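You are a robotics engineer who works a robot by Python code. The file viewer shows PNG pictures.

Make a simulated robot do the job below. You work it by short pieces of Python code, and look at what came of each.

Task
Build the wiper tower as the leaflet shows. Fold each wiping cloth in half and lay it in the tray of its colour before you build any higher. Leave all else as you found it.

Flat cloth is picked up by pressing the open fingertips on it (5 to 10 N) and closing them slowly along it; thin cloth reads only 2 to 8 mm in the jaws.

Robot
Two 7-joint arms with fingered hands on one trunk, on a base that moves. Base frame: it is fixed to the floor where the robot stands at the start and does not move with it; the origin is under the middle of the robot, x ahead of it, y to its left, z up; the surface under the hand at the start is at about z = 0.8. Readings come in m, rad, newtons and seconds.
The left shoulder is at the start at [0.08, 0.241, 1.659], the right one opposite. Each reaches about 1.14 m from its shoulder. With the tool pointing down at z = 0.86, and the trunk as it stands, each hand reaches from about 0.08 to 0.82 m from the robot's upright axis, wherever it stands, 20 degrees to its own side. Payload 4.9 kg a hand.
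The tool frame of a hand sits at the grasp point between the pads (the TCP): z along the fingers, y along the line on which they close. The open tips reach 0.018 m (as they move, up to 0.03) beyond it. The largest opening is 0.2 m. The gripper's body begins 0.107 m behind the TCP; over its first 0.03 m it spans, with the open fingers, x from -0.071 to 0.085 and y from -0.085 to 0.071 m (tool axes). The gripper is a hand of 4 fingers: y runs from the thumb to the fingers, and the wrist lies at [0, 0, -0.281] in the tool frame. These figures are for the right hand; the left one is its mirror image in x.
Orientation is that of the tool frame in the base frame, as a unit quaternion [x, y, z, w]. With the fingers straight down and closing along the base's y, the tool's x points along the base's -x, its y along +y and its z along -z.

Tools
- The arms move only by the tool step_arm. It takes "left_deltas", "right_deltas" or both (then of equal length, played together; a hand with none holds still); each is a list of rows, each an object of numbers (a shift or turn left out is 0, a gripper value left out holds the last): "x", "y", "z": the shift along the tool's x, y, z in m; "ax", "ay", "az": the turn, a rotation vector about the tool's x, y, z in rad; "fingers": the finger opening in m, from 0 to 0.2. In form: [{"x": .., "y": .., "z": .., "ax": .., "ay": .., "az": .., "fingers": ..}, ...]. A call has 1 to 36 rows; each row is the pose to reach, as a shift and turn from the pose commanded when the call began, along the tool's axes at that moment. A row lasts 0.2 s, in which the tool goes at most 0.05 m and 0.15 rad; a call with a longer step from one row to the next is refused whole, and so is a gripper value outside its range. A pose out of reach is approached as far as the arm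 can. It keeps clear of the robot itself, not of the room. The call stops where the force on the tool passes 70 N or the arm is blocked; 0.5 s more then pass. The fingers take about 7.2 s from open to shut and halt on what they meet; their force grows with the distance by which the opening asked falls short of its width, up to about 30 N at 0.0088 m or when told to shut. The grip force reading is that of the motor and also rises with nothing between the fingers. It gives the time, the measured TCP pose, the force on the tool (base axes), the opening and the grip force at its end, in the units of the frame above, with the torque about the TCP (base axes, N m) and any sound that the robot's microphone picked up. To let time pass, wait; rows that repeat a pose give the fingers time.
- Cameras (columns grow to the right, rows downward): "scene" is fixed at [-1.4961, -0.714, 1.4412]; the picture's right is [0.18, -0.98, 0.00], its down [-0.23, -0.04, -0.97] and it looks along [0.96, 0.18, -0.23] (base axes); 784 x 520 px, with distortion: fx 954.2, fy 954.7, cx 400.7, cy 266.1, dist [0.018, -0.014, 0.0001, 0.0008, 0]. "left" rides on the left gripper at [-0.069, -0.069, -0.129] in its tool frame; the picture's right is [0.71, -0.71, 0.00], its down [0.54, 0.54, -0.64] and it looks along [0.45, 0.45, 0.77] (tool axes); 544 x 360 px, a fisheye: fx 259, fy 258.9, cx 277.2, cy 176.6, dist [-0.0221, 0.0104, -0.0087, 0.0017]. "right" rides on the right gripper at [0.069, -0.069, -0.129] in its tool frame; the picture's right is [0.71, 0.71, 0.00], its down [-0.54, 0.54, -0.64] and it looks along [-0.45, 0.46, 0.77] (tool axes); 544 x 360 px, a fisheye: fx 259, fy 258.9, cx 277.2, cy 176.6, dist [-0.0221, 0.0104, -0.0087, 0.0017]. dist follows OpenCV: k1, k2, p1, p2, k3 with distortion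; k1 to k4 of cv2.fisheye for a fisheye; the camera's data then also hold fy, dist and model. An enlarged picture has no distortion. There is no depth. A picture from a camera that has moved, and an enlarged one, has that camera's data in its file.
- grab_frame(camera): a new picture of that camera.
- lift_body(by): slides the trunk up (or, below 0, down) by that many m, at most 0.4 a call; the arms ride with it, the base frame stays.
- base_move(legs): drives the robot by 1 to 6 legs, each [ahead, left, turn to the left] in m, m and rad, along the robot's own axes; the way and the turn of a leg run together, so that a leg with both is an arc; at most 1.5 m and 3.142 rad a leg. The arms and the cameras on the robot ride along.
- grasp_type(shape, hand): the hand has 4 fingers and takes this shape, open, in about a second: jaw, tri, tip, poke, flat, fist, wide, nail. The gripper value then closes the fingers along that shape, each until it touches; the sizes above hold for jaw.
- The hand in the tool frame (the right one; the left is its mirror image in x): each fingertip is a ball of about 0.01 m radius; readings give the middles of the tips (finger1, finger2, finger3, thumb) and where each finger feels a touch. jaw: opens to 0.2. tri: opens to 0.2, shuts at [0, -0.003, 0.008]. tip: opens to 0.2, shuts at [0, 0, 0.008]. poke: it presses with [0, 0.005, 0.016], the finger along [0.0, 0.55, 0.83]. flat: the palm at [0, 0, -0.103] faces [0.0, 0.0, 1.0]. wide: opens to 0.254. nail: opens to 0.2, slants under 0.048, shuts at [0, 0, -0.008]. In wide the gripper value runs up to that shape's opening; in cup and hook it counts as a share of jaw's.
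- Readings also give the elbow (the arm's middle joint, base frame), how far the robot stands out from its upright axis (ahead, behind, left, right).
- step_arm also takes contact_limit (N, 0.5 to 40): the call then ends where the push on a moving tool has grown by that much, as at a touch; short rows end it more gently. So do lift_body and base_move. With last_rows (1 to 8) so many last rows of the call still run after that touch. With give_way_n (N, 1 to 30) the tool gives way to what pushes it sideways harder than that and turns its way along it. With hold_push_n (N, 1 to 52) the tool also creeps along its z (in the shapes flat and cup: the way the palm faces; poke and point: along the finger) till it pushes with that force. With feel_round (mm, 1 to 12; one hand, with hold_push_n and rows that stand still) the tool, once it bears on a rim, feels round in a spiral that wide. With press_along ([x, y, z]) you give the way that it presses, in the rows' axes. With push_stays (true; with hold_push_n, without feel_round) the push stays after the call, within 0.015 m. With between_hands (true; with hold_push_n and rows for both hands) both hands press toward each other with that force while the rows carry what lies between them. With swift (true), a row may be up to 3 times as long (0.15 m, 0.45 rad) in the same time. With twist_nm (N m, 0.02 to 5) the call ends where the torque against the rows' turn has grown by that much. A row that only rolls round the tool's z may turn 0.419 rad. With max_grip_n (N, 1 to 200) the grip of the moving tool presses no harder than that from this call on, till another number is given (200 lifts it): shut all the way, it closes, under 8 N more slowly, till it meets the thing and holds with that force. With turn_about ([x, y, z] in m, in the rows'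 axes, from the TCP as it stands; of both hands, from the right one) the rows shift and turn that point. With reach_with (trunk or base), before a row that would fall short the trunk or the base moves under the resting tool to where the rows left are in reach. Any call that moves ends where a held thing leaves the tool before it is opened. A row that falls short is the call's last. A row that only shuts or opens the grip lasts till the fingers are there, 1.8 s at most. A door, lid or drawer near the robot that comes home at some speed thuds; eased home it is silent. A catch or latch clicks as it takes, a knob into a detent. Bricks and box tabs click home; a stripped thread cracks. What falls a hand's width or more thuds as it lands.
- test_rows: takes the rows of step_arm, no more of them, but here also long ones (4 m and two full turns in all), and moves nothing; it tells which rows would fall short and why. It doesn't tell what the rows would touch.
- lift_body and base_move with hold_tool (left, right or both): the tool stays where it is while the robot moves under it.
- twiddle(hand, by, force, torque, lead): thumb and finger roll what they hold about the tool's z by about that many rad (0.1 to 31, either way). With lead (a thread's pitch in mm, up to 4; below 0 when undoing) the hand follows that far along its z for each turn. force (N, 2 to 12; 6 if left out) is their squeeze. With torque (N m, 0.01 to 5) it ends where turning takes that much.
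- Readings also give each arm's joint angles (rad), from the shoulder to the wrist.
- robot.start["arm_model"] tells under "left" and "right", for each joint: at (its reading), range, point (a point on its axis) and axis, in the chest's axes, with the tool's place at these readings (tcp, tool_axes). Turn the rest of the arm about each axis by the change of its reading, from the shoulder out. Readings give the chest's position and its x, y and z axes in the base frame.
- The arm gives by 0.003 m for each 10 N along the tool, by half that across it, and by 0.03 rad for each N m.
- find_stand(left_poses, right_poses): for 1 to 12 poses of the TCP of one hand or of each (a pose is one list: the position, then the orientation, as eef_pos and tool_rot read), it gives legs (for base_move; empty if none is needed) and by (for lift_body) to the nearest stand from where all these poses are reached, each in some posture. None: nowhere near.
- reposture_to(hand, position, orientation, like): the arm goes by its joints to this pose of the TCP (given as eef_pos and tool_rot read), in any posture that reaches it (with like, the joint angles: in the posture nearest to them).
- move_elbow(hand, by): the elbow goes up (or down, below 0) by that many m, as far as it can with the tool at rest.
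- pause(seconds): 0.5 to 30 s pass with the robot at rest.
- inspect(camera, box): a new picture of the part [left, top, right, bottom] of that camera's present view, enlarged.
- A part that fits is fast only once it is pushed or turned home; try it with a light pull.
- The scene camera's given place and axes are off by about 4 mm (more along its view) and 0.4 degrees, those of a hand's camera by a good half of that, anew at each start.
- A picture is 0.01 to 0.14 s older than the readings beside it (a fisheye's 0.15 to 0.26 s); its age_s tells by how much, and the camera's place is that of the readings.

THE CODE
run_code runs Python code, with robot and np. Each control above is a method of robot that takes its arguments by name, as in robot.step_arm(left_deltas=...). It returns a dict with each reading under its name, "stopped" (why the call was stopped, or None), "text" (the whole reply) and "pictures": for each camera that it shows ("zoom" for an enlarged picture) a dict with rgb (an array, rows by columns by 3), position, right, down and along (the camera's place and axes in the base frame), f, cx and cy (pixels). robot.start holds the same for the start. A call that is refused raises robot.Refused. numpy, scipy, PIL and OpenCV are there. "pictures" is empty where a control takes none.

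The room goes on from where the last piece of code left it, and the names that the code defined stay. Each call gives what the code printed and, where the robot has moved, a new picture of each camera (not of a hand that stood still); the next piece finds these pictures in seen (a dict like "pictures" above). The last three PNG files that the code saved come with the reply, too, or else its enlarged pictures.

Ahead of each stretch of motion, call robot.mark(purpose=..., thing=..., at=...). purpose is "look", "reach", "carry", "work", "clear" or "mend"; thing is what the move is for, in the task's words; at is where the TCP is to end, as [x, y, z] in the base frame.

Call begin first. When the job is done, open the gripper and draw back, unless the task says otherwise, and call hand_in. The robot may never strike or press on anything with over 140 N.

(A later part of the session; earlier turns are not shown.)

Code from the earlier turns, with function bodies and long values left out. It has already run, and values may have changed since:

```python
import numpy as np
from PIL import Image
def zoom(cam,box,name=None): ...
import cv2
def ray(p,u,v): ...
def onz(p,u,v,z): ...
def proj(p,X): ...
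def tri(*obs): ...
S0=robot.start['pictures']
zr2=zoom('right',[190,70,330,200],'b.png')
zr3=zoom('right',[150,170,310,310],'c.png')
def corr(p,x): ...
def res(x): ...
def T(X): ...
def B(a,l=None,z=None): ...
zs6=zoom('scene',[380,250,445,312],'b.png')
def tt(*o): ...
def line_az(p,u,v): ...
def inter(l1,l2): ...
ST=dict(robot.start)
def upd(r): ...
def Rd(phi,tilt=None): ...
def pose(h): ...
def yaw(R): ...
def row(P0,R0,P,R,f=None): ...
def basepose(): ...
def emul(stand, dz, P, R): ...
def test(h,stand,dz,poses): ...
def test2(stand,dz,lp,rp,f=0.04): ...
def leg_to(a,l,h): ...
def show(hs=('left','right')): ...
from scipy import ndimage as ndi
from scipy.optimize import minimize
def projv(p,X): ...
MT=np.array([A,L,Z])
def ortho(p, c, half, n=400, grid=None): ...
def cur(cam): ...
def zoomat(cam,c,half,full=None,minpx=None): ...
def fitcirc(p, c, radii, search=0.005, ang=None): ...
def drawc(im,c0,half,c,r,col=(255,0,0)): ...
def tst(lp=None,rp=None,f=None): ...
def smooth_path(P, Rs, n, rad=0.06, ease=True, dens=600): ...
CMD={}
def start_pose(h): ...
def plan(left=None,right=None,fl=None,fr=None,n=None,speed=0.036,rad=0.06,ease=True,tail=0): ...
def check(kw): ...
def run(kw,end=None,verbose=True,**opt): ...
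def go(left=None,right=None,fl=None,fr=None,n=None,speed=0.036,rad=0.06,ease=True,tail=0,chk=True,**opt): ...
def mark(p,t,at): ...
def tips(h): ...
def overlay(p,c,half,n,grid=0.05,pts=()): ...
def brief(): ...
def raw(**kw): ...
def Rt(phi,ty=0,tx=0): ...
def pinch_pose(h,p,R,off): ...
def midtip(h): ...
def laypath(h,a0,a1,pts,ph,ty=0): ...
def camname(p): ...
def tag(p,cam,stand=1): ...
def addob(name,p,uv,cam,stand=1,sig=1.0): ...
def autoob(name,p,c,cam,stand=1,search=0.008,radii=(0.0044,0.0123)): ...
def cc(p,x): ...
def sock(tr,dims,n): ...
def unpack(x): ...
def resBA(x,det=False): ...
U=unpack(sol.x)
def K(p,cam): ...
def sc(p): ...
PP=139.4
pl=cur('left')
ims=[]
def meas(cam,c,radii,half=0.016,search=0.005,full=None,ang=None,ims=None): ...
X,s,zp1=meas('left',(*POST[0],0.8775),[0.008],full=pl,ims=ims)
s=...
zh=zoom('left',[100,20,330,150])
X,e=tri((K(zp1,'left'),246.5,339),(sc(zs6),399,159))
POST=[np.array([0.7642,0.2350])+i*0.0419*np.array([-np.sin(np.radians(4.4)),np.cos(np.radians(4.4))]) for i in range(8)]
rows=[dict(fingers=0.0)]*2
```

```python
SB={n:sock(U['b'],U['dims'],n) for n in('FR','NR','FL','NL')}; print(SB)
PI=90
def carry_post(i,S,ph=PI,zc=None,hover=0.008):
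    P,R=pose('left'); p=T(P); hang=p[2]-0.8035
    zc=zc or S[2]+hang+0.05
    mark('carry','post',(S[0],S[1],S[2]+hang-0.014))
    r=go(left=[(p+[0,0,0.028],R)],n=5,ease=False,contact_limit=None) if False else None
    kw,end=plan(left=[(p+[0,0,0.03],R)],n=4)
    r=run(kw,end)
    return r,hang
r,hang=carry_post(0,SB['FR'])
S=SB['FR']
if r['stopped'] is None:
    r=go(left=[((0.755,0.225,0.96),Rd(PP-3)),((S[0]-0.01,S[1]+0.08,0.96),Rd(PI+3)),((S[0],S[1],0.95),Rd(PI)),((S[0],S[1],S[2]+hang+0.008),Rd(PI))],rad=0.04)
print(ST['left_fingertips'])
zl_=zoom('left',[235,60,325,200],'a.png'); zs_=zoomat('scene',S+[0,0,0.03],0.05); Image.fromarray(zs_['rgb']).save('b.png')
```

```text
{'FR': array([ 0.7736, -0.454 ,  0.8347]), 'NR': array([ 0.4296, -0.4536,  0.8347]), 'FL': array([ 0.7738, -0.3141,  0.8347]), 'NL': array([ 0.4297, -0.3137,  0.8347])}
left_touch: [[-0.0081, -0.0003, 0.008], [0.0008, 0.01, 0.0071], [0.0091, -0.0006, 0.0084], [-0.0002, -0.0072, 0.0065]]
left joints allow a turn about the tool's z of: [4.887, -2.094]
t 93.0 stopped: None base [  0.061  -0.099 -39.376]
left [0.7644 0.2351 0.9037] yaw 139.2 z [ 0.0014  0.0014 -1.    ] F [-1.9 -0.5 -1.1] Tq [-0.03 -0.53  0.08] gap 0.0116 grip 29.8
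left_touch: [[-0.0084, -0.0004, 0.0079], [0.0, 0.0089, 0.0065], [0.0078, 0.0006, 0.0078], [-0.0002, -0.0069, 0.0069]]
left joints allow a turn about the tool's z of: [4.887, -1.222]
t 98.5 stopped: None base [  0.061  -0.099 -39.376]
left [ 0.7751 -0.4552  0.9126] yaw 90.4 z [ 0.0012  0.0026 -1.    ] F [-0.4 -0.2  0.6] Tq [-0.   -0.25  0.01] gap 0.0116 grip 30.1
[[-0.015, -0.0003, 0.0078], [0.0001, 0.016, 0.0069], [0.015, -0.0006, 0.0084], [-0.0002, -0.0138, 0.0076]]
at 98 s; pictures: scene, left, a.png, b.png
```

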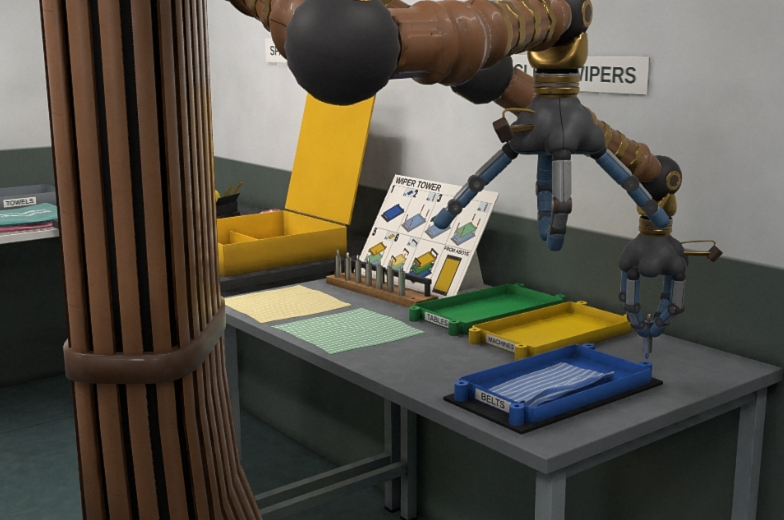

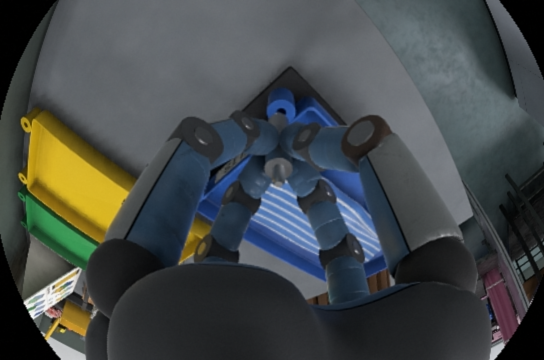

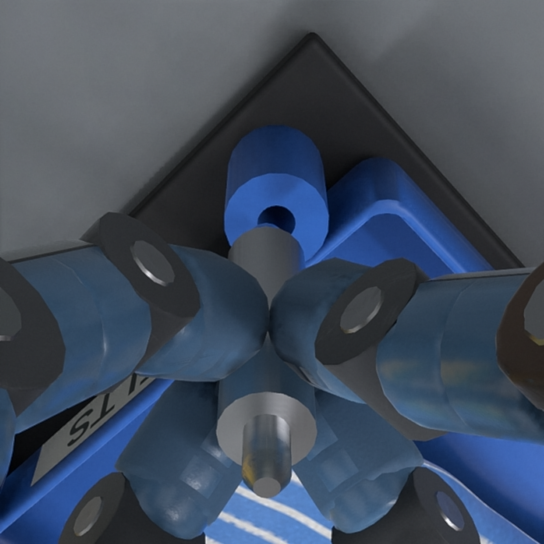

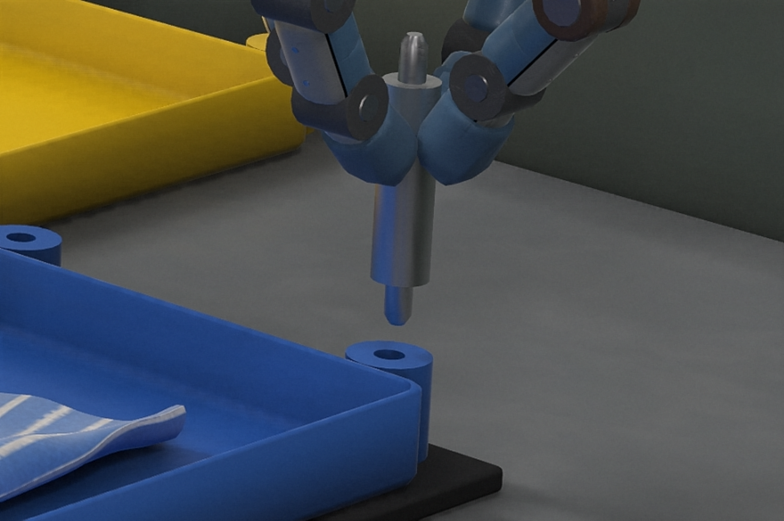

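```python
def sampler(p,sig=1.0):
    im=ndi.gaussian_filter(p['rgb'].astype(float),(sig,sig,0))
    def f(uv): return np.stack([ndi.map_coordinates(im[...,k],[uv[...,1],uv[...,0]],order=1,mode='nearest') for k in range(3)],-1)
    return f
def post_edges(x,p,cam):
    # x: top shoulder centre (table coords) and slopes da/dz, dl/dz ; returns points and outward normals (table coords)
    c=x[:3]; ax=np.array([x[3],x[4],1.]); ax/=np.linalg.norm(ax)
    v=T(p['position'])-c; v-=ax*(v@ax); v/=np.linalg.norm(v); s=np.cross(ax,v)
    P=[];N=[]
    def line(r,h0,h1,n):
        for sg in(-1,1):
            for h in np.linspace(h0,h1,n): P.append(c+ax*h+sg*r*s); N.append(sg*s)
    def arc(r,h,a0,a1,n,up=0):
        for t in np.radians(np.linspace(a0,a1,n)):
            u=np.cos(t)*v+np.sin(t)*s; P.append(c+ax*h+r*u); N.append(u if not up else u*abs(np.sin(t))+ax*up*abs(np.cos(t)))
    if cam=='scene':
        line(0.008,-0.058,-0.032,16); line(0.0039,0.001,0.009,5); line(0.0039,-0.069,-0.063,5)
        arc(0.008,-0.06,-75,75,9,-1); arc(0.008,0,-75,75,9,-1); arc(0.0023,-0.0738,-50,50,3,-1)
    else:
        arc(0.008,0,-140,140,26); arc(0.0023,0.0138,-180,170,14); line(0.0039,0.002,0.009,4); arc(0.008,-0.06,-85,85,18); line(0.008,-0.058,-0.045,5); line(0.008,-0.008,-0.001,3)
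    return np.array(P),np.array(N)
def fit_post(views,x0,show_=True):
    best=None
    def score(x,SM,d):
        t=0
        for (p,cam),f in zip(views,SM):
            P,N=post_edges(x,p,cam); g=f(projv(p,(P+N*d)@MT))-f(projv(p,(P-N*d)@MT)); t+=np.mean(np.sqrt(np.linalg.norm(g,axis=-1)))
        return t
    SM1=[sampler(p,1.6) for p,c in views]; SM2=[sampler(p,0.8) for p,c in views]
    sca=np.array([1e-3,1e-3,1e-3,0.02,0.02]); rng=np.random.default_rng(0); C=[]
    cand=[np.zeros(5)]+[rng.normal(size=5)*[1,1,0.7,2,2] for i in range(700)]
    sc_=[score(x0+y*sca,SM1,0.0006) for y in cand]
    for k in np.argsort(sc_)[::-1][:6]:
        y=cand[k]
        for SM,d,st in((SM1,0.0005,0.7),(SM2,0.00025,0.25)):
            o=minimize(lambda y:-score(x0+y*sca,SM,d),y,method='Nelder-Mead',options=dict(xatol=0.02,fatol=1e-3,maxfev=300,initial_simplex=np.vstack([y,y+np.eye(5)*st]))); y=o.x
        C.append((o.fun,y))
    C.sort(key=lambda c:c[0]); x=x0+C[0][1]*sca
    ims=[]
    for p,cam in views:
        im=np.ascontiguousarray(p['rgb']).copy(); P,N=post_edges(x,p,cam); uv=projv(p,P@MT)
        for u,v in uv: cv2.circle(im,(int(u*16),int(v*16)),14,(255,0,0),-1,cv2.LINE_AA,4)
        m=uv.mean(0).astype(int); u0=int(np.clip(m[0]-130,0,im.shape[1]-260)); ims.append(im[:520,u0:u0+260])
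    return x,[round(-c[0],2) for c in C],ims
def look_post(S,hang):
    P,R=pose('left'); p=T(P)
    zl_=zoom('left',[235,60,325,200]); zs_=zoomat('scene',np.array([S[0],S[1],p[2]-0.04]),0.05)
    V=[(K(zl_,'left'),'left'),(K(zs_,'scene'),'scene')]
    x,scs,ims=fit_post(V,np.array([p[0],p[1],p[2]-hang+0.0738,0,0]))
    ax=np.array([x[3],x[4],1.]); ax/=np.linalg.norm(ax); tip=x[:3]-ax*0.0738
    Xl,s1=fitcirc(V[0][0],S,[0.0044,0.0123],0.004); Xs,s2=fitcirc(V[1][0],S,[0.0044,0.0123],0.004)
    Xt,e=tri((V[0][0],*projv(V[0][0],B(Xl))),(V[1][0],*projv(V[1][0],B(Xs)))); Xt=T(Xt)
    for (pp,cam),X in zip(V,(Xl,Xs)):
        im=ortho(pp,S,0.018,260); drawc(im,S,0.018,X,0.0044); drawc(im,S,0.018,X,0.0123); ims.append(im)
    Image.fromarray(np.hstack([ims[0],ims[1],np.vstack(ims[2:])])).save('a.png')
    print('post',x,'tilt deg',np.degrees(x[3:]).round(1),'tip',tip,scs); print('socket left',Xl,round(s1,1),'scene',Xs,round(s2,1),'tri',Xt,round(e[0],4))
    return x,tip,Xt
x,tip,Xt=look_post(S,hang)
```

```text
post [ 0.7769 -0.4542  0.9176 -0.     -0.0025] tilt deg [-0.  -0.1] tip [ 0.7769 -0.454   0.8438] [np.float64(9.7), np.float64(9.7), np.float64(9.7), np.float64(9.7), np.float64(9.7), np.float64(9.7)]
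socket left [ 0.7736 -0.4545  0.8347] 13.5 scene [ 0.774  -0.4538  0.8347] 10.6 tri [ 0.7735 -0.4544  0.8349] 0.0002
at 98 s; pictures: a.png
```

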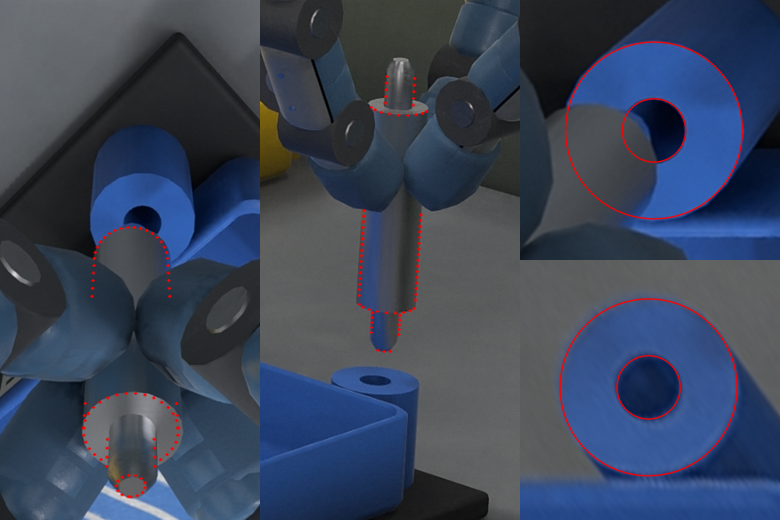

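```python
def tip_now(h,off): P,R=pose(h); return T(P+R@off)
P,R=pose('left'); OFF=R.T@(B(tip)-P); print(OFF)
def goto_tip(h,off,target,R,n=3,bias=(0,0,0),**kw):
    return go(**{h:[(T(B(*target)-R@off)+np.array(bias),R)]},n=n,**kw)
r=goto_tip('left',OFF,(Xt[0],Xt[1],S[2]+0.002),Rd(PI),n=3)
print('err',tip_now('left',OFF)-Xt)
```

```text
[-0.0018  0.001   0.0688]
left_touch: [[-0.0071, -0.0003, 0.0085], [0.0007, 0.0086, 0.0071], [0.0079, -0.0005, 0.0073], [0.0001, -0.0067, 0.0066]]
left joints allow a turn about the tool's z of: [4.887, -1.222]
t 99.6 stopped: None base [  0.061  -0.099 -39.376]
left [ 0.7733 -0.4564  0.9054] yaw 90.4 z [ 0.0012  0.0026 -1.    ] F [ 0.  -0.9  0.6] Tq [ 0.16 -0.12  0.07] gap 0.0116 grip 29.8
err [ 0.0017 -0.0008  0.0017]
at 100 s; pictures: scene, left
```

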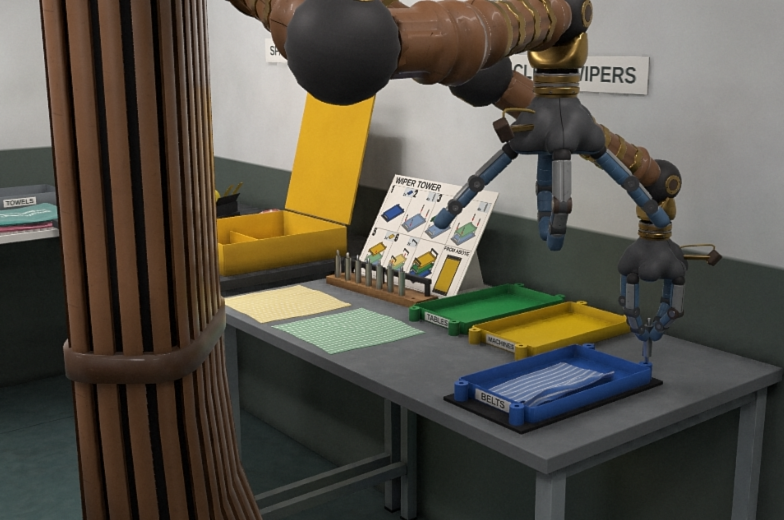

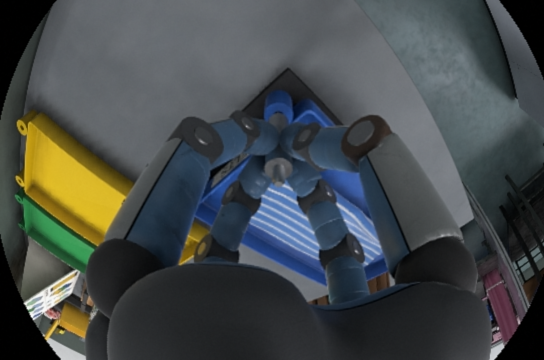

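```python
def rel(h,ds,f=None,**opt):
    P0,R0=start_pose(h); rows=[row(P0,R0,P0+B(*d),R0,f) for d in ds]
    return run({h+'_deltas':rows},{h:(P0+B(*ds[-1]),R0)},**opt)
e=tip_now('left',OFF)-Xt
mark('work','post',(S[0],S[1],S[2]+hang-0.014))
ds=[(-e[0],-e[1],-0.001)]+[(-e[0],-e[1],-z) for z in (0.004,0.007,0.010,0.013,0.016,0.019)]
r=rel('left',ds,contact_limit=10)
print('err',tip_now('left',OFF)-Xt)
zs_=zoomat('scene',S+[0,0,0.03],0.05); Image.fromarray(zs_['rgb']).save('b.png')
```

```text
left_touch: [[-0.0086, 0.0002, 0.0072], [-0.0001, 0.0097, 0.007], [0.0092, -0.0002, 0.0081], [0.0003, -0.0071, 0.0079]]
left joints allow a turn about the tool's z of: [4.887, -1.222]
t 101.5 stopped: None base [  0.061  -0.099 -39.376]
left [ 0.7726 -0.4557  0.8894] yaw 90.4 z [ 0.0037  0.0014 -1.    ] F [-1.3  0.7  8.7] Tq [-0.03  0.    0.04] gap 0.0118 grip 29.9
err [ 0.0011 -0.0002 -0.0143]
at 101 s; pictures: scene, left, b.png
```

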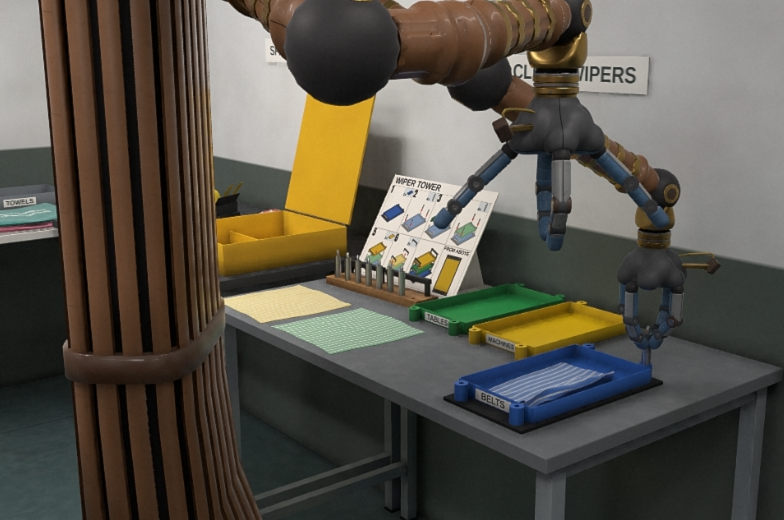

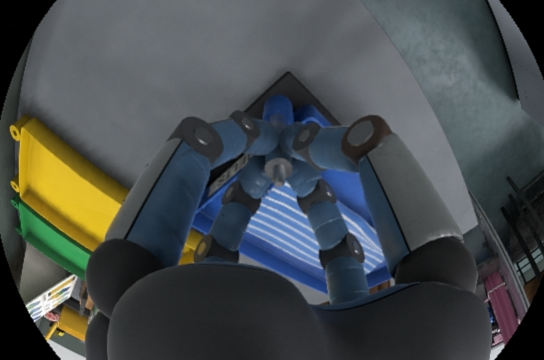

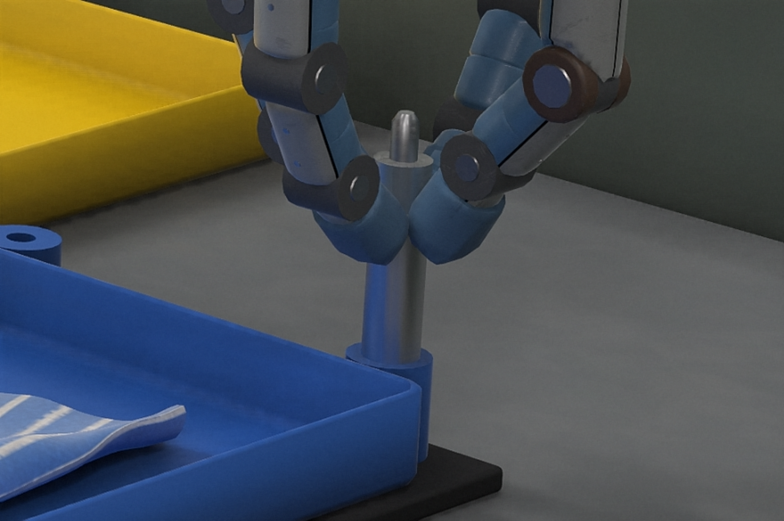

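```python
r=rel('left',[(0,0,-0.0025),(0,0,-0.005),(0,0,-0.005)])
print('err',tip_now('left',OFF)-Xt)
zs1_=zoomat('scene',S+[0,0,0.02],0.03)
r=rel('left',[(0,0,0.004),(0,0,0.008),(0,0,0.0105),(0,0,0.0105),(0,0,0.0105)])
print('err',tip_now('left',OFF)-Xt,ST.get('left_mean force'))
zs2_=zoomat('scene',S+[0,0,0.02],0.03); Image.fromarray(np.hstack([zs1_['rgb'][:,200:600],zs2_['rgb'][:,200:600]])).save('b.png')
```

```text
left_touch: [[-0.0083, -0.0002, 0.0084], [-0.0002, 0.0094, 0.0078], [0.0087, 0.0002, 0.0078], [-0.0005, -0.0066, 0.0067]]
left joints allow a turn about the tool's z of: [4.887, -1.047]
t 102.3 stopped: None base [  0.061  -0.099 -39.376]
left [ 0.7727 -0.4558  0.8889] yaw 90.4 z [ 0.0037  0.0014 -1.    ] F [-1.9  1.5 19.7] Tq [-0.01 -0.01  0.04] gap 0.0118 grip 30.4
err [ 0.0012 -0.0004 -0.0148]
left_touch: [[-0.0083, 0.0001, 0.0081], [0.0001, 0.0103, 0.0072], [0.0088, 0.0001, 0.0075], [-0.0007, -0.0072, 0.0066]]
left joints allow a turn about the tool's z of: [4.887, -1.222]
t 104.2 stopped: None base [  0.061  -0.099 -39.376]
left [ 0.7722 -0.4545  0.8917] yaw 90.4 z [ 0.0012  0.0026 -1.    ] F [-0.6 -1.   0.7] Tq [ 0.05 -0.22  0.02] gap 0.0118 grip 29.9
err [ 0.0005  0.0011 -0.012 ] [-0.62, -0.13, 0.12]
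at 104 s; pictures: scene, b.png
```

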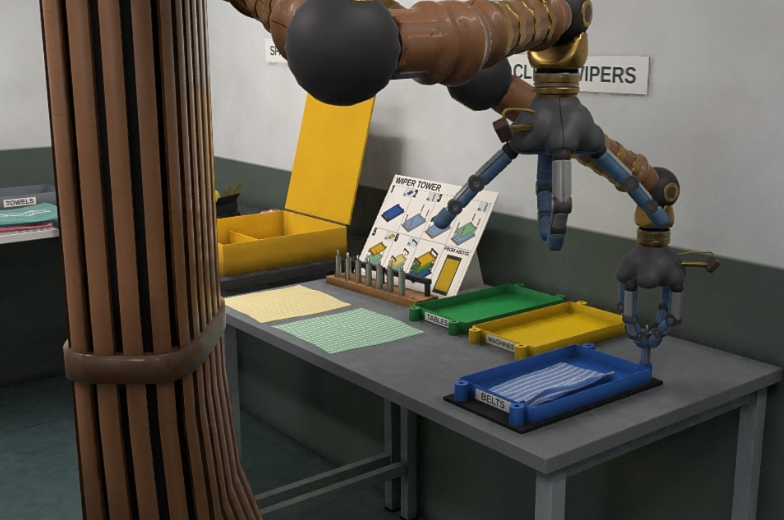

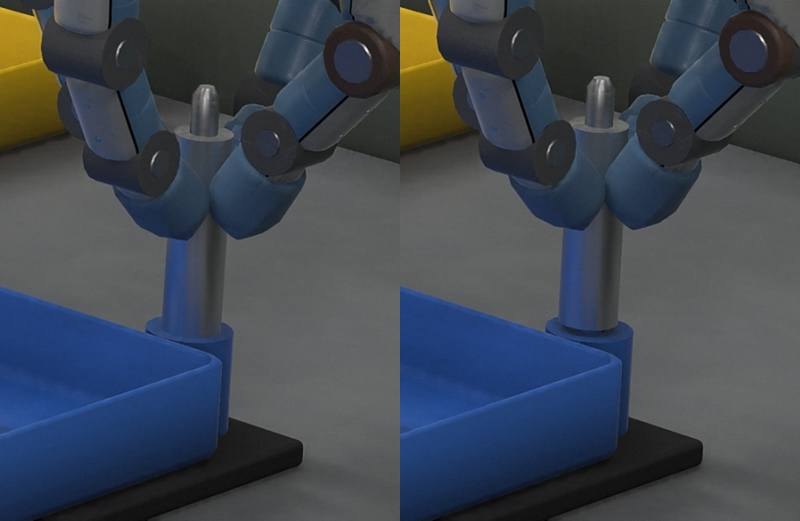

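```python
r=rel('left',[(0,0,-z) for z in (0.003,0.006,0.009,0.012,0.015,0.018,0.019,0.019)])
print('err',tip_now('left',OFF)-Xt)
zs1_=zoomat('scene',S+[0,0,0.02],0.03)
r=rel('left',[(0,0,z) for z in (0.006,0.012,0.016,0.0185,0.0185,0.0185)])
print('err',tip_now('left',OFF)-Xt,ST.get('left_mean force'))
zs2_=zoomat('scene',S+[0,0,0.02],0.03); Image.fromarray(np.hstack([zs1_['rgb'][:,200:600],zs2_['rgb'][:,200:600]])).save('b.png')
```

```text
left_touch: [[-0.0075, -0.0004, 0.0083], [-0.0003, 0.0103, 0.0072], [0.0095, 0.0003, 0.0071], [0.0001, -0.0065, 0.0067]]
left joints allow a turn about the tool's z of: [4.887, -1.047]
t 105.9 stopped: None base [  0.061  -0.099 -39.376]
left [ 0.7728 -0.4558  0.8882] yaw 90.4 z [ 0.0056  0.0021 -1.    ] F [-3.   3.8 36.4] Tq [0.14 0.05 0.02] gap 0.0122 grip 30.1
err [ 0.0014 -0.0002 -0.0155]
left_touch: [[-0.0084, -0.0004, 0.0079], [0.0, 0.009, 0.0067], [0.0078, -0.0002, 0.0075], [-0.0003, -0.0077, 0.0067]]
left joints allow a turn about the tool's z of: [4.887, -1.222]
t 107.2 stopped: None base [  0.061  -0.099 -39.376]
left [ 0.7723 -0.4549  0.8916] yaw 90.4 z [ 0.0019  0.0007 -1.    ] F [-0.7 -1.2 -0.5] Tq [ 0.21 -0.16  0.02] gap 0.0122 grip 30.1
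err [ 0.0007  0.0006 -0.0121] [-1.33, -0.53, -0.21]
at 107 s; pictures: scene, b.png
```

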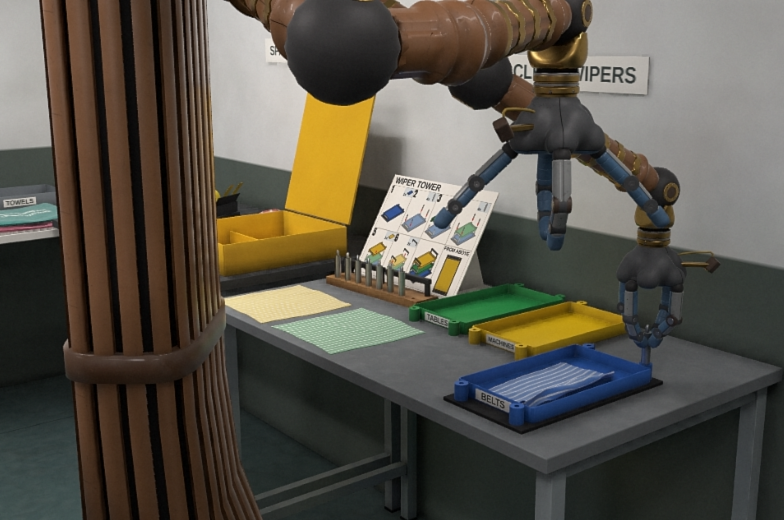

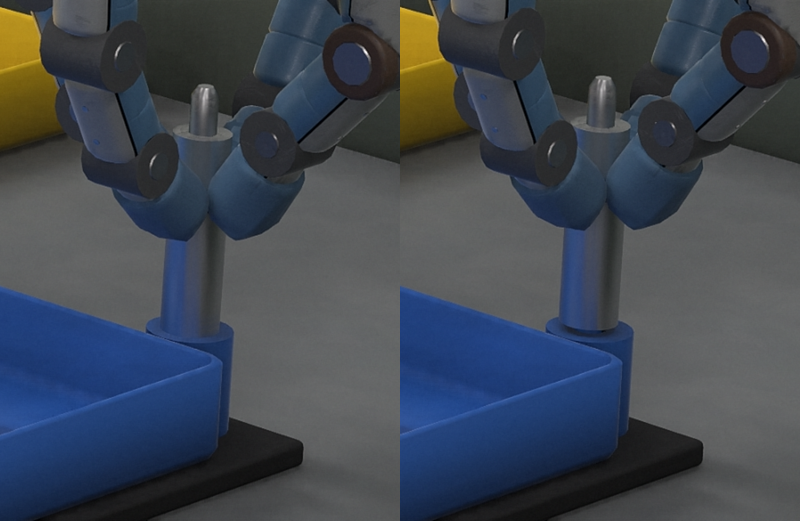

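```python
def release_post():
    p=T(pose('left')[0]); mark('clear','post',p+[0,0,0.06])
    P0,R0=start_pose('left'); P1=pose('left')[0]
    Pn=P0.copy(); Pn[2]=P1[2]
    rows=[row(P0,R0,Pn,R0,f) for f in (0.02,0.032)]
    return run(dict(left_deltas=rows),dict(left=(Pn,R0)),verbose=False)
def fetch_post(i,zt=0.965):
    P,R=start_pose('left'); p=T(P); mark('reach','post',(*POST[i],0.874))
    zt=max(zt,p[2]+0.07)
    r=go(left=[((p[0],p[1],zt),R),((POST[i][0]-0.015,POST[i][1]-0.03,min(zt,0.975)),Rd(PP-2)),((*POST[i],0.93),Rd(PP)),((*POST[i],0.874),Rd(PP))],fl=0.03,rad=0.035)
    if r is None or r['stopped']: return None
    mark('work','post',(*POST[i],0.874))
    r=run(dict(left_deltas=[dict(fingers=0.0)]*2),dict(left=CMD['left']))
    return r
def bring_post(i,S,ph=PI,over=0.0):
    P,R=start_pose('left'); p=T(P); hang=T(pose('left')[0])[2]-0.8035
    mark('carry','post',(S[0],S[1],S[2]+hang-0.014))
    zc=S[2]+hang+0.045+over
    kw,end=plan(left=[(p+[0,0,0.026],R)],n=3); r=run(kw,end,verbose=False)
    if r['stopped']: return None,hang
    r=go(left=[((p[0]-0.008,p[1]-0.012,max(0.955,zc-0.04)),Rd(PP-3)),((S[0],S[1]+0.09,zc),Rd(ph+3)),((S[0],S[1],zc-0.005),Rd(ph)),((S[0],S[1],S[2]+hang+0.006),Rd(ph))],rad=0.04)
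    return r,hang
r=rel('left',[(0,0,-0.002),(0,0,-0.004)])
r=release_post()
r=fetch_post(1)
zoom('left',[215,90,345,220],'a.png'); zoomat('scene',S+[0,0,0.03],0.05)
```

```text
left_touch: [[-0.008, 0.0, 0.0079], [-0.0004, 0.0104, 0.0079], [0.0076, -0.0001, 0.0079], [-0.0006, -0.0073, 0.0073]]
left joints allow a turn about the tool's z of: [4.887, -1.222]
t 107.9 stopped: None base [  0.061  -0.099 -39.376]
left [ 0.7719 -0.4548  0.8893] yaw 90.4 z [ 0.0019  0.0007 -1.    ] F [-0.1 -0.8  1.5] Tq [-0.03 -0.1   0.  ] gap 0.0122 grip 30.4
left joints allow a turn about the tool's z of: [4.887, -1.222]
left joints allow a turn about the tool's z of: [4.712, -2.094]
t 116.0 stopped: None base [  0.061  -0.099 -39.376]
left [0.7633 0.2771 0.8737] yaw 139.1 z [-0.0014  0.0042 -1.    ] F [1.1 1.1 0.6] Tq [-0.19  0.25  0.07] gap 0.03 grip 0.1
left_touch: [[-0.0082, 0.0003, 0.0067], [-0.0001, 0.0085, 0.007], [0.0086, 0.0001, 0.0079], [-0.0004, -0.0077, 0.007]]
left joints allow a turn about the tool's z of: [4.712, -2.094]
t 117.3 stopped: None base [  0.061  -0.099 -39.376]
left [0.763  0.2771 0.8733] yaw 139.1 z [-0.0028  0.0028 -1.    ] F [-0.5  0.6  0.4] Tq [-0.21 -0.03  0.08] gap 0.0129 grip 30.1
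at 117 s; pictures: scene, left, a.png
```

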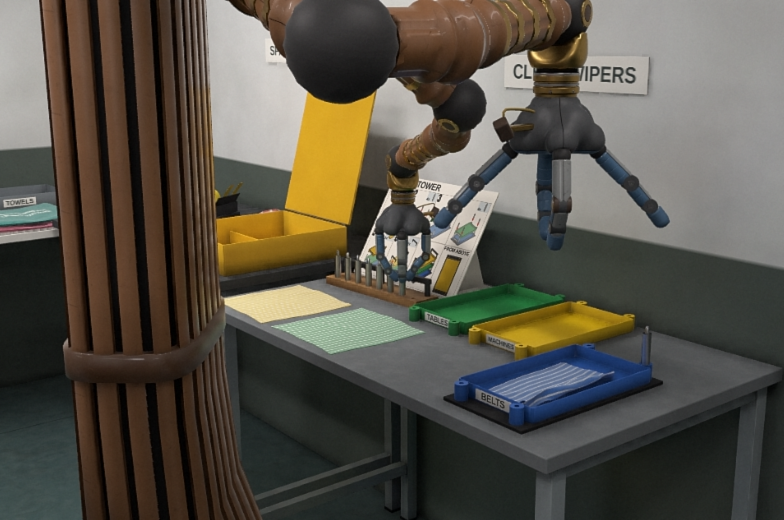

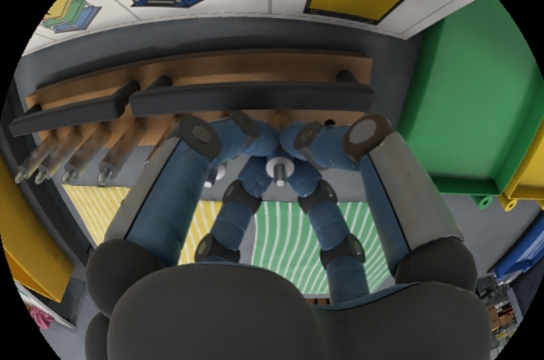

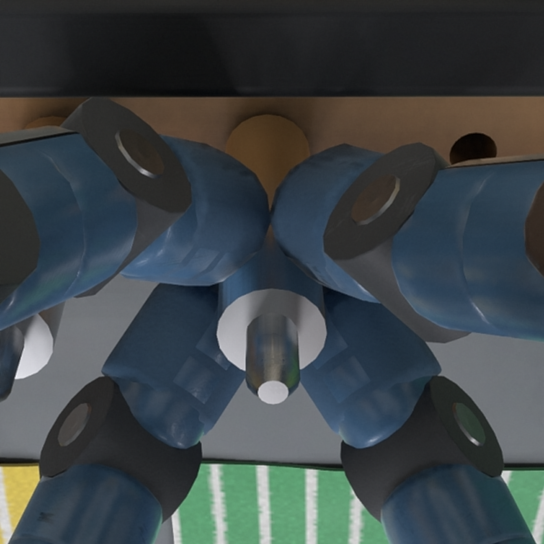

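```python
S=SB['NR']
r,hang=bring_post(1,S)
x,tip,Xt=look_post(S,hang); print('offset',tip-Xt)
```

```text
left_touch: [[-0.0081, -0.0007, 0.0072], [0.0006, 0.0093, 0.0071], [0.009, 0.0003, 0.0086], [-0.0003, -0.0078, 0.007]]
left joints allow a turn about the tool's z of: [4.712, -2.094]
left_touch: [[-0.0077, -0.0005, 0.0072], [0.0, 0.0094, 0.0075], [0.0101, 0.0001, 0.0075], [-0.0001, -0.0083, 0.0062]]
left joints allow a turn about the tool's z of: [5.585, -1.396]
t 124.4 stopped: None base [  0.061  -0.099 -39.376]
left [ 0.4293 -0.4534  0.9108] yaw 89.8 z [-0.0012 -0.0026 -1.    ] F [ 0.3 -0.  -0.3] Tq [-0.07 -0.02  0.12] gap 0.0131 grip 29.7
post [ 0.4306 -0.453   0.9155 -0.0011  0.0014] tilt deg [-0.1  0.1] tip [ 0.4307 -0.4531  0.8417] [np.float64(10.99), np.float64(10.99), np.float64(10.99), np.float64(10.99), np.float64(10.98), np.float64(10.98)]
socket left [ 0.4298 -0.4535  0.8347] 13.1 scene [ 0.4297 -0.4537  0.8347] 12.0 tri [ 0.4298 -0.4535  0.8347] 0.0
offset [0.0009 0.0004 0.007 ]
at 124 s; pictures: scene, left, a.png
```

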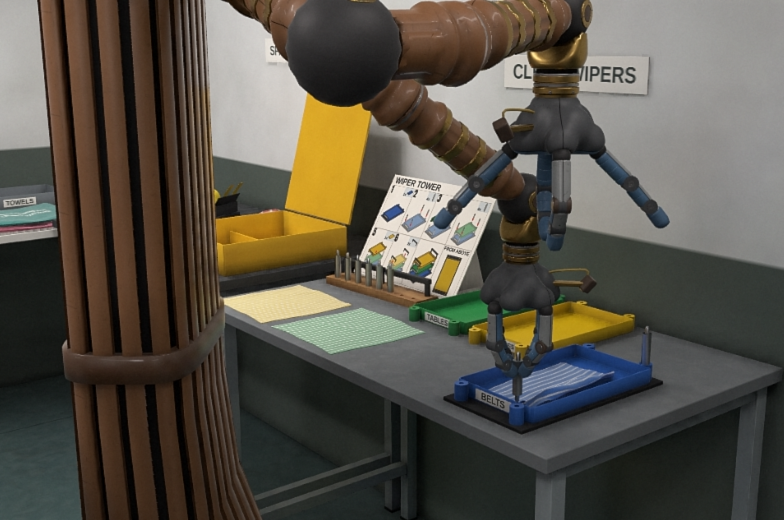

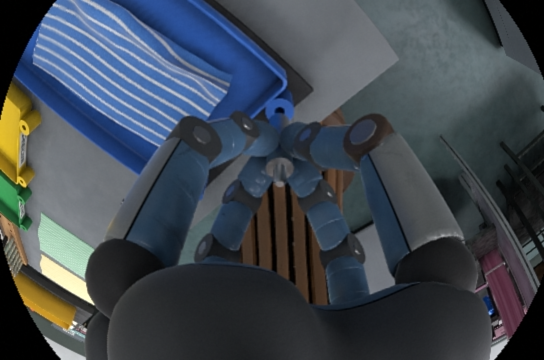

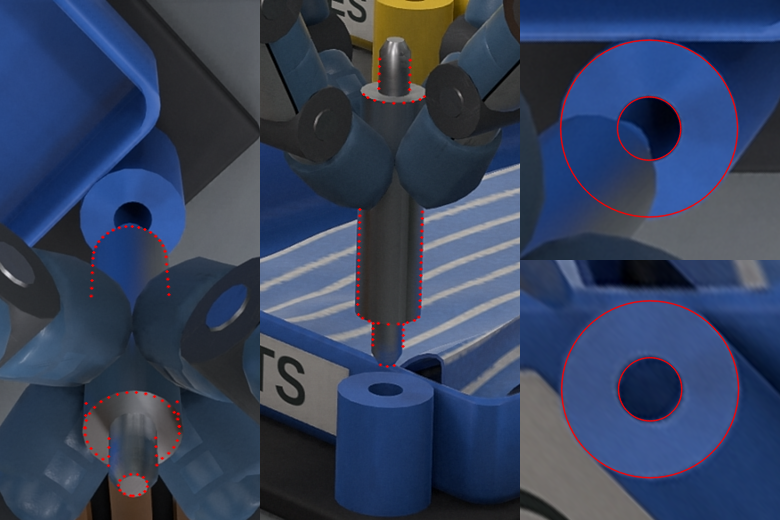

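```python
def insert_post(tip,Xt,hang,lim=10):
    global OFF
    P,R=pose('left'); OFF=R.T@(B(tip)-P); e=tip-Xt
    mark('work','post',(Xt[0],Xt[1],Xt[2]+hang-0.014))
    D=e[2]+0.0138+0.003
    zs=np.linspace(min(0.003,e[2]-0.003),D,int(np.ceil(D/0.004))+1)
    r=rel('left',[(-e[0],-e[1],-z) for z in zs],contact_limit=lim)
    d=tip_now('left',OFF)-Xt; print('pin depth',d)
    return d[2]<-0.013
def post_cycle_fetch(i,S2,ph=PI):
    global hang,x,tip,Xt,S
    r=release_post(); r=fetch_post(i)
    if r is None or r['stopped'] or ST['left_grasp_force']<20: print('FETCH PROBLEM'); return
    S=S2; r,hang=bring_post(i,S,ph)
    if r is None or r['stopped']: print('CARRY PROBLEM'); return
    x,tip,Xt=look_post(S,hang); print('offset',tip-Xt)
if insert_post(tip,Xt,hang): post_cycle_fetch(2,SB['FL'])
```

```text
left_touch: [[-0.0084, -0.0002, 0.0075], [0.0, 0.009, 0.0078], [0.0083, 0.0, 0.0072], [-0.0005, -0.0082, 0.0072]]
left joints allow a turn about the tool's z of: [5.585, -1.396]
t 126.1 stopped: None base [  0.061  -0.099 -39.376]
left [ 0.4285 -0.4537  0.8896] yaw 89.8 z [-0.0012 -0.0026 -1.    ] F [-0.4  0.8  6. ] Tq [-0.02 -0.3   0.08] gap 0.0131 grip 29.9
pin depth [ 0.0001  0.0001 -0.0142]
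left joints allow a turn about the tool's z of: [5.585, -1.396]
left joints allow a turn about the tool's z of: [4.712, -2.094]
t 135.3 stopped: None base [  0.061  -0.099 -39.376]
left [0.7604 0.3192 0.8739] yaw 139.2 z [-0.0071 -0.0014 -1.    ] F [-0.1  0.2  0.6] Tq [-0.15 -0.07  0.01] gap 0.0296 grip 0.1
left_touch: [[-0.0071, 0.0002, 0.007], [0.0, 0.009, 0.0075], [0.0085, 0.0003, 0.0068], [-0.0006, -0.0085, 0.0072]]
left joints allow a turn about the tool's z of: [4.712, -2.094]
t 136.7 stopped: None base [  0.061  -0.099 -39.376]
left [0.7602 0.3191 0.8735] yaw 139.2 z [-0.0071 -0.0014 -1.    ] F [-0.  -0.1  0.1] Tq [-0.11 -0.04  0.02] gap 0.0123 grip 29.3
left_touch: [[-0.0069, 0.0003, 0.0074], [-0.0001, 0.0093, 0.0081], [0.0096, 0.0002, 0.0075], [-0.0004, -0.008, 0.0069]]
left joints allow a turn about the tool's z of: [4.712, -2.094]
left_touch: [[-0.0066, -0.0007, 0.0069], [-0.0003, 0.0092, 0.0078], [0.009, -0.0005, 0.0073], [-0.0002, -0.0083, 0.007]]
left joints allow a turn about the tool's z of: [5.061, -1.571]
t 143.3 stopped: None base [  0.061  -0.099 -39.376]
left [ 0.7749 -0.3139  0.911 ] yaw 90.0 z [-0.0023 -0.0051 -1.    ] F [-1.5 -0.7  0.5] Tq [ 0.21 -0.48  0.07] gap 0.0123 grip 30.4
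post [ 0.7758 -0.3137  0.9155  0.0002 -0.01  ] tilt deg [ 0.  -0.6] tip [ 0.7757 -0.3129  0.8417] [np.float64(10.53), np.float64(10.53), np.float64(10.53), np.float64(10.53), np.float64(10.53), np.float64(10.53)]
socket left [ 0.7747 -0.3134  0.8347] 13.9 scene [ 0.7739 -0.314   0.8347] 10.7 tri [ 0.7746 -0.3133  0.8344] 0.0
offset [0.0011 0.0004 0.0072]
at 143 s; pictures: scene, left, a.png
```

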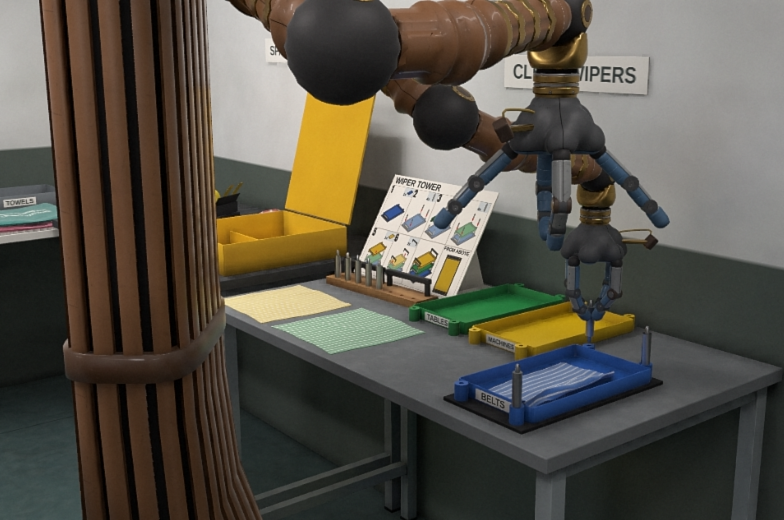

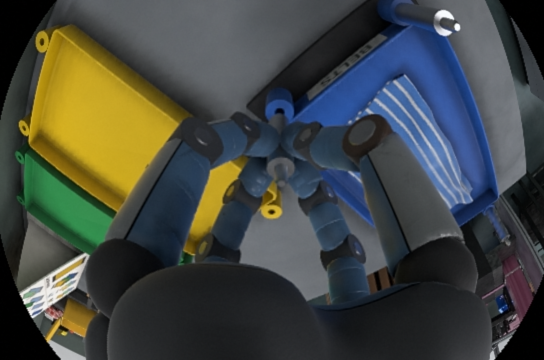

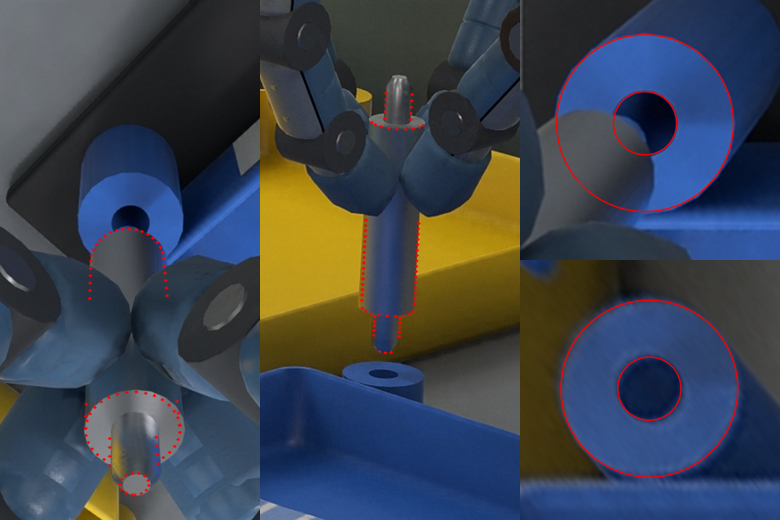

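```python
_run=run
def run(kw,end=None,verbose=True,**opt):
    import io,contextlib
    buf=io.StringIO()
    with contextlib.redirect_stdout(buf): r=_run(kw,end,verbose,**opt)
    out=[l for l in buf.getvalue().split('\n') if l and 'joints allow' not in l and (SHOWTOUCH or '_touch' not in l)]
    if out: print('\n'.join(out))
    return r
SHOWTOUCH=False
if insert_post(tip,Xt,hang): post_cycle_fetch(3,SB['NL'])
```

```text
stopped in row 8 (left hand): the force on the tool changed by as much as was asked; the commanded pose now lies on the row's line, as far along as the tool got
t 146.0 stopped: stopped in row 8 (left hand): the force on the tool changed by as much as was asked; the commanded pose now lies on the row's line, as far along as the tool got base [  0.061  -0.099 -39.376]
left [ 0.7735 -0.315   0.8901] yaw 90.0 z [ 0.0012  0.0026 -1.    ] F [-0.4  0.8  1.4] Tq [-0.22 -0.11  0.15] gap 0.0123 grip 29.7
pin depth [-0.0001 -0.0002 -0.0136]
t 153.7 stopped: None base [  0.061  -0.099 -39.376]
left [0.7562 0.3607 0.8719] yaw 139.1 z [-0.0028 -0.0028 -1.    ] F [-0.5 -0.6  0.6] Tq [ 0.06 -0.2   0.2 ] gap 0.0306 grip 0.1
t 155.6 stopped: None base [  0.061  -0.099 -39.376]
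left [0.7562 0.3613 0.8715] yaw 139.2 z [-0.0028 -0.0028 -1.    ] F [-0.3 -0.7  0. ] Tq [ 0.08 -0.17  0.24] gap 0.0122 grip 20.7
t 163.0 stopped: None base [  0.061  -0.099 -39.376]
left [ 0.4296 -0.3121  0.9089] yaw 90.0 z [-0.0016 -0.007  -1.    ] F [-0.7 -0.3 -0.5] Tq [ 0.07 -0.25  0.04] gap 0.0127 grip 30.4
post [ 0.4313 -0.3108  0.9155 -0.0038  0.0071] tilt deg [-0.2  0.4] tip [ 0.4316 -0.3113  0.8417] [np.float64(9.35), np.float64(9.35), np.float64(9.35), np.float64(9.35), np.float64(9.35), np.float64(9.35)]
socket left [ 0.4305 -0.3128  0.8347] 14.1 scene [ 0.4299 -0.3136  0.8347] 11.7 tri [ 0.4305 -0.3128  0.8344] 0.0001
offset [0.0011 0.0014 0.0073]
at 163 s; pictures: scene, left, a.png
```

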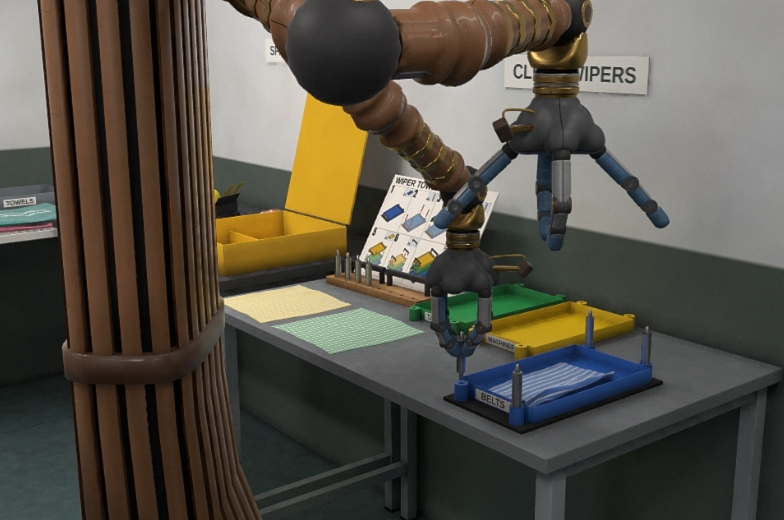

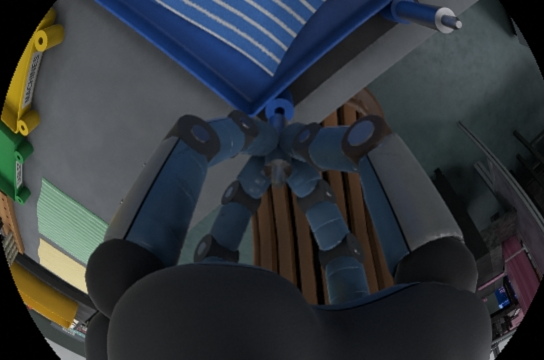

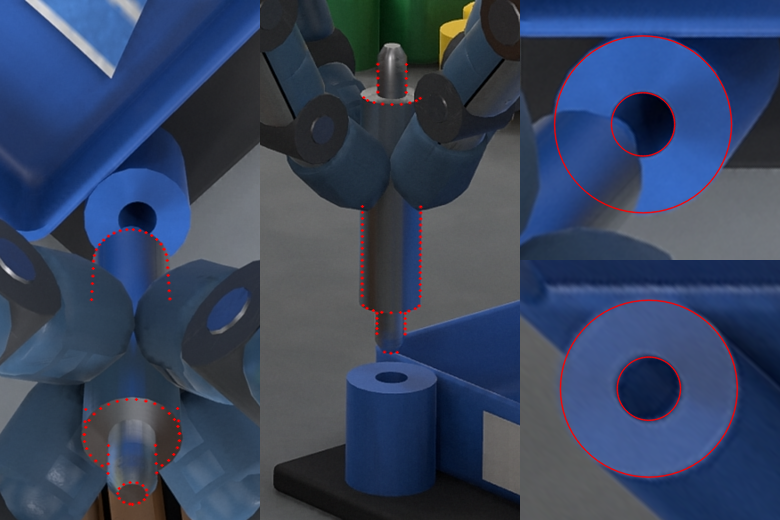

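```python
ok=insert_post(tip,Xt,hang)
if ok: r=release_post()
plk=K(pl,'left')
im1=ortho(plk,(0.85,0.17,0.80),0.06,400,0.02)
im2=ortho(K(zr2,'right'),(0.85,0.17,0.80),0.06,400,0.02)
im3=ortho(K(zr3,'right'),(0.9,0.17,0.80),0.1,400,0.02)
Image.fromarray(np.hstack([im1,im2,im3])).save('a.png')
Image.fromarray(np.hstack([ortho(K(S0['right'],'right'),(0.86,-0.03,0.827),(0.22,0.25),500,0.05)])).save('b.png')
zoom('scene',[400,240,580,340],'c.png')
```

```text
stopped in row 8 (left hand): the force on the tool changed by as much as was asked; the commanded pose now lies on the row's line, as far along as the tool got
t 165.4 stopped: stopped in row 8 (left hand): the force on the tool changed by as much as was asked; the commanded pose now lies on the row's line, as far along as the tool got base [  0.061  -0.099 -39.376]
left [ 0.4282 -0.3137  0.888 ] yaw 90.0 z [-0.0016 -0.007  -1.    ] F [ 0.1 -1.4  2.9] Tq [0.   0.04 0.12] gap 0.0129 grip 30.1
pin depth [-0.0003 -0.0002 -0.0136]
at 167 s; pictures: scene, left, a.png, b.png, c.png
```

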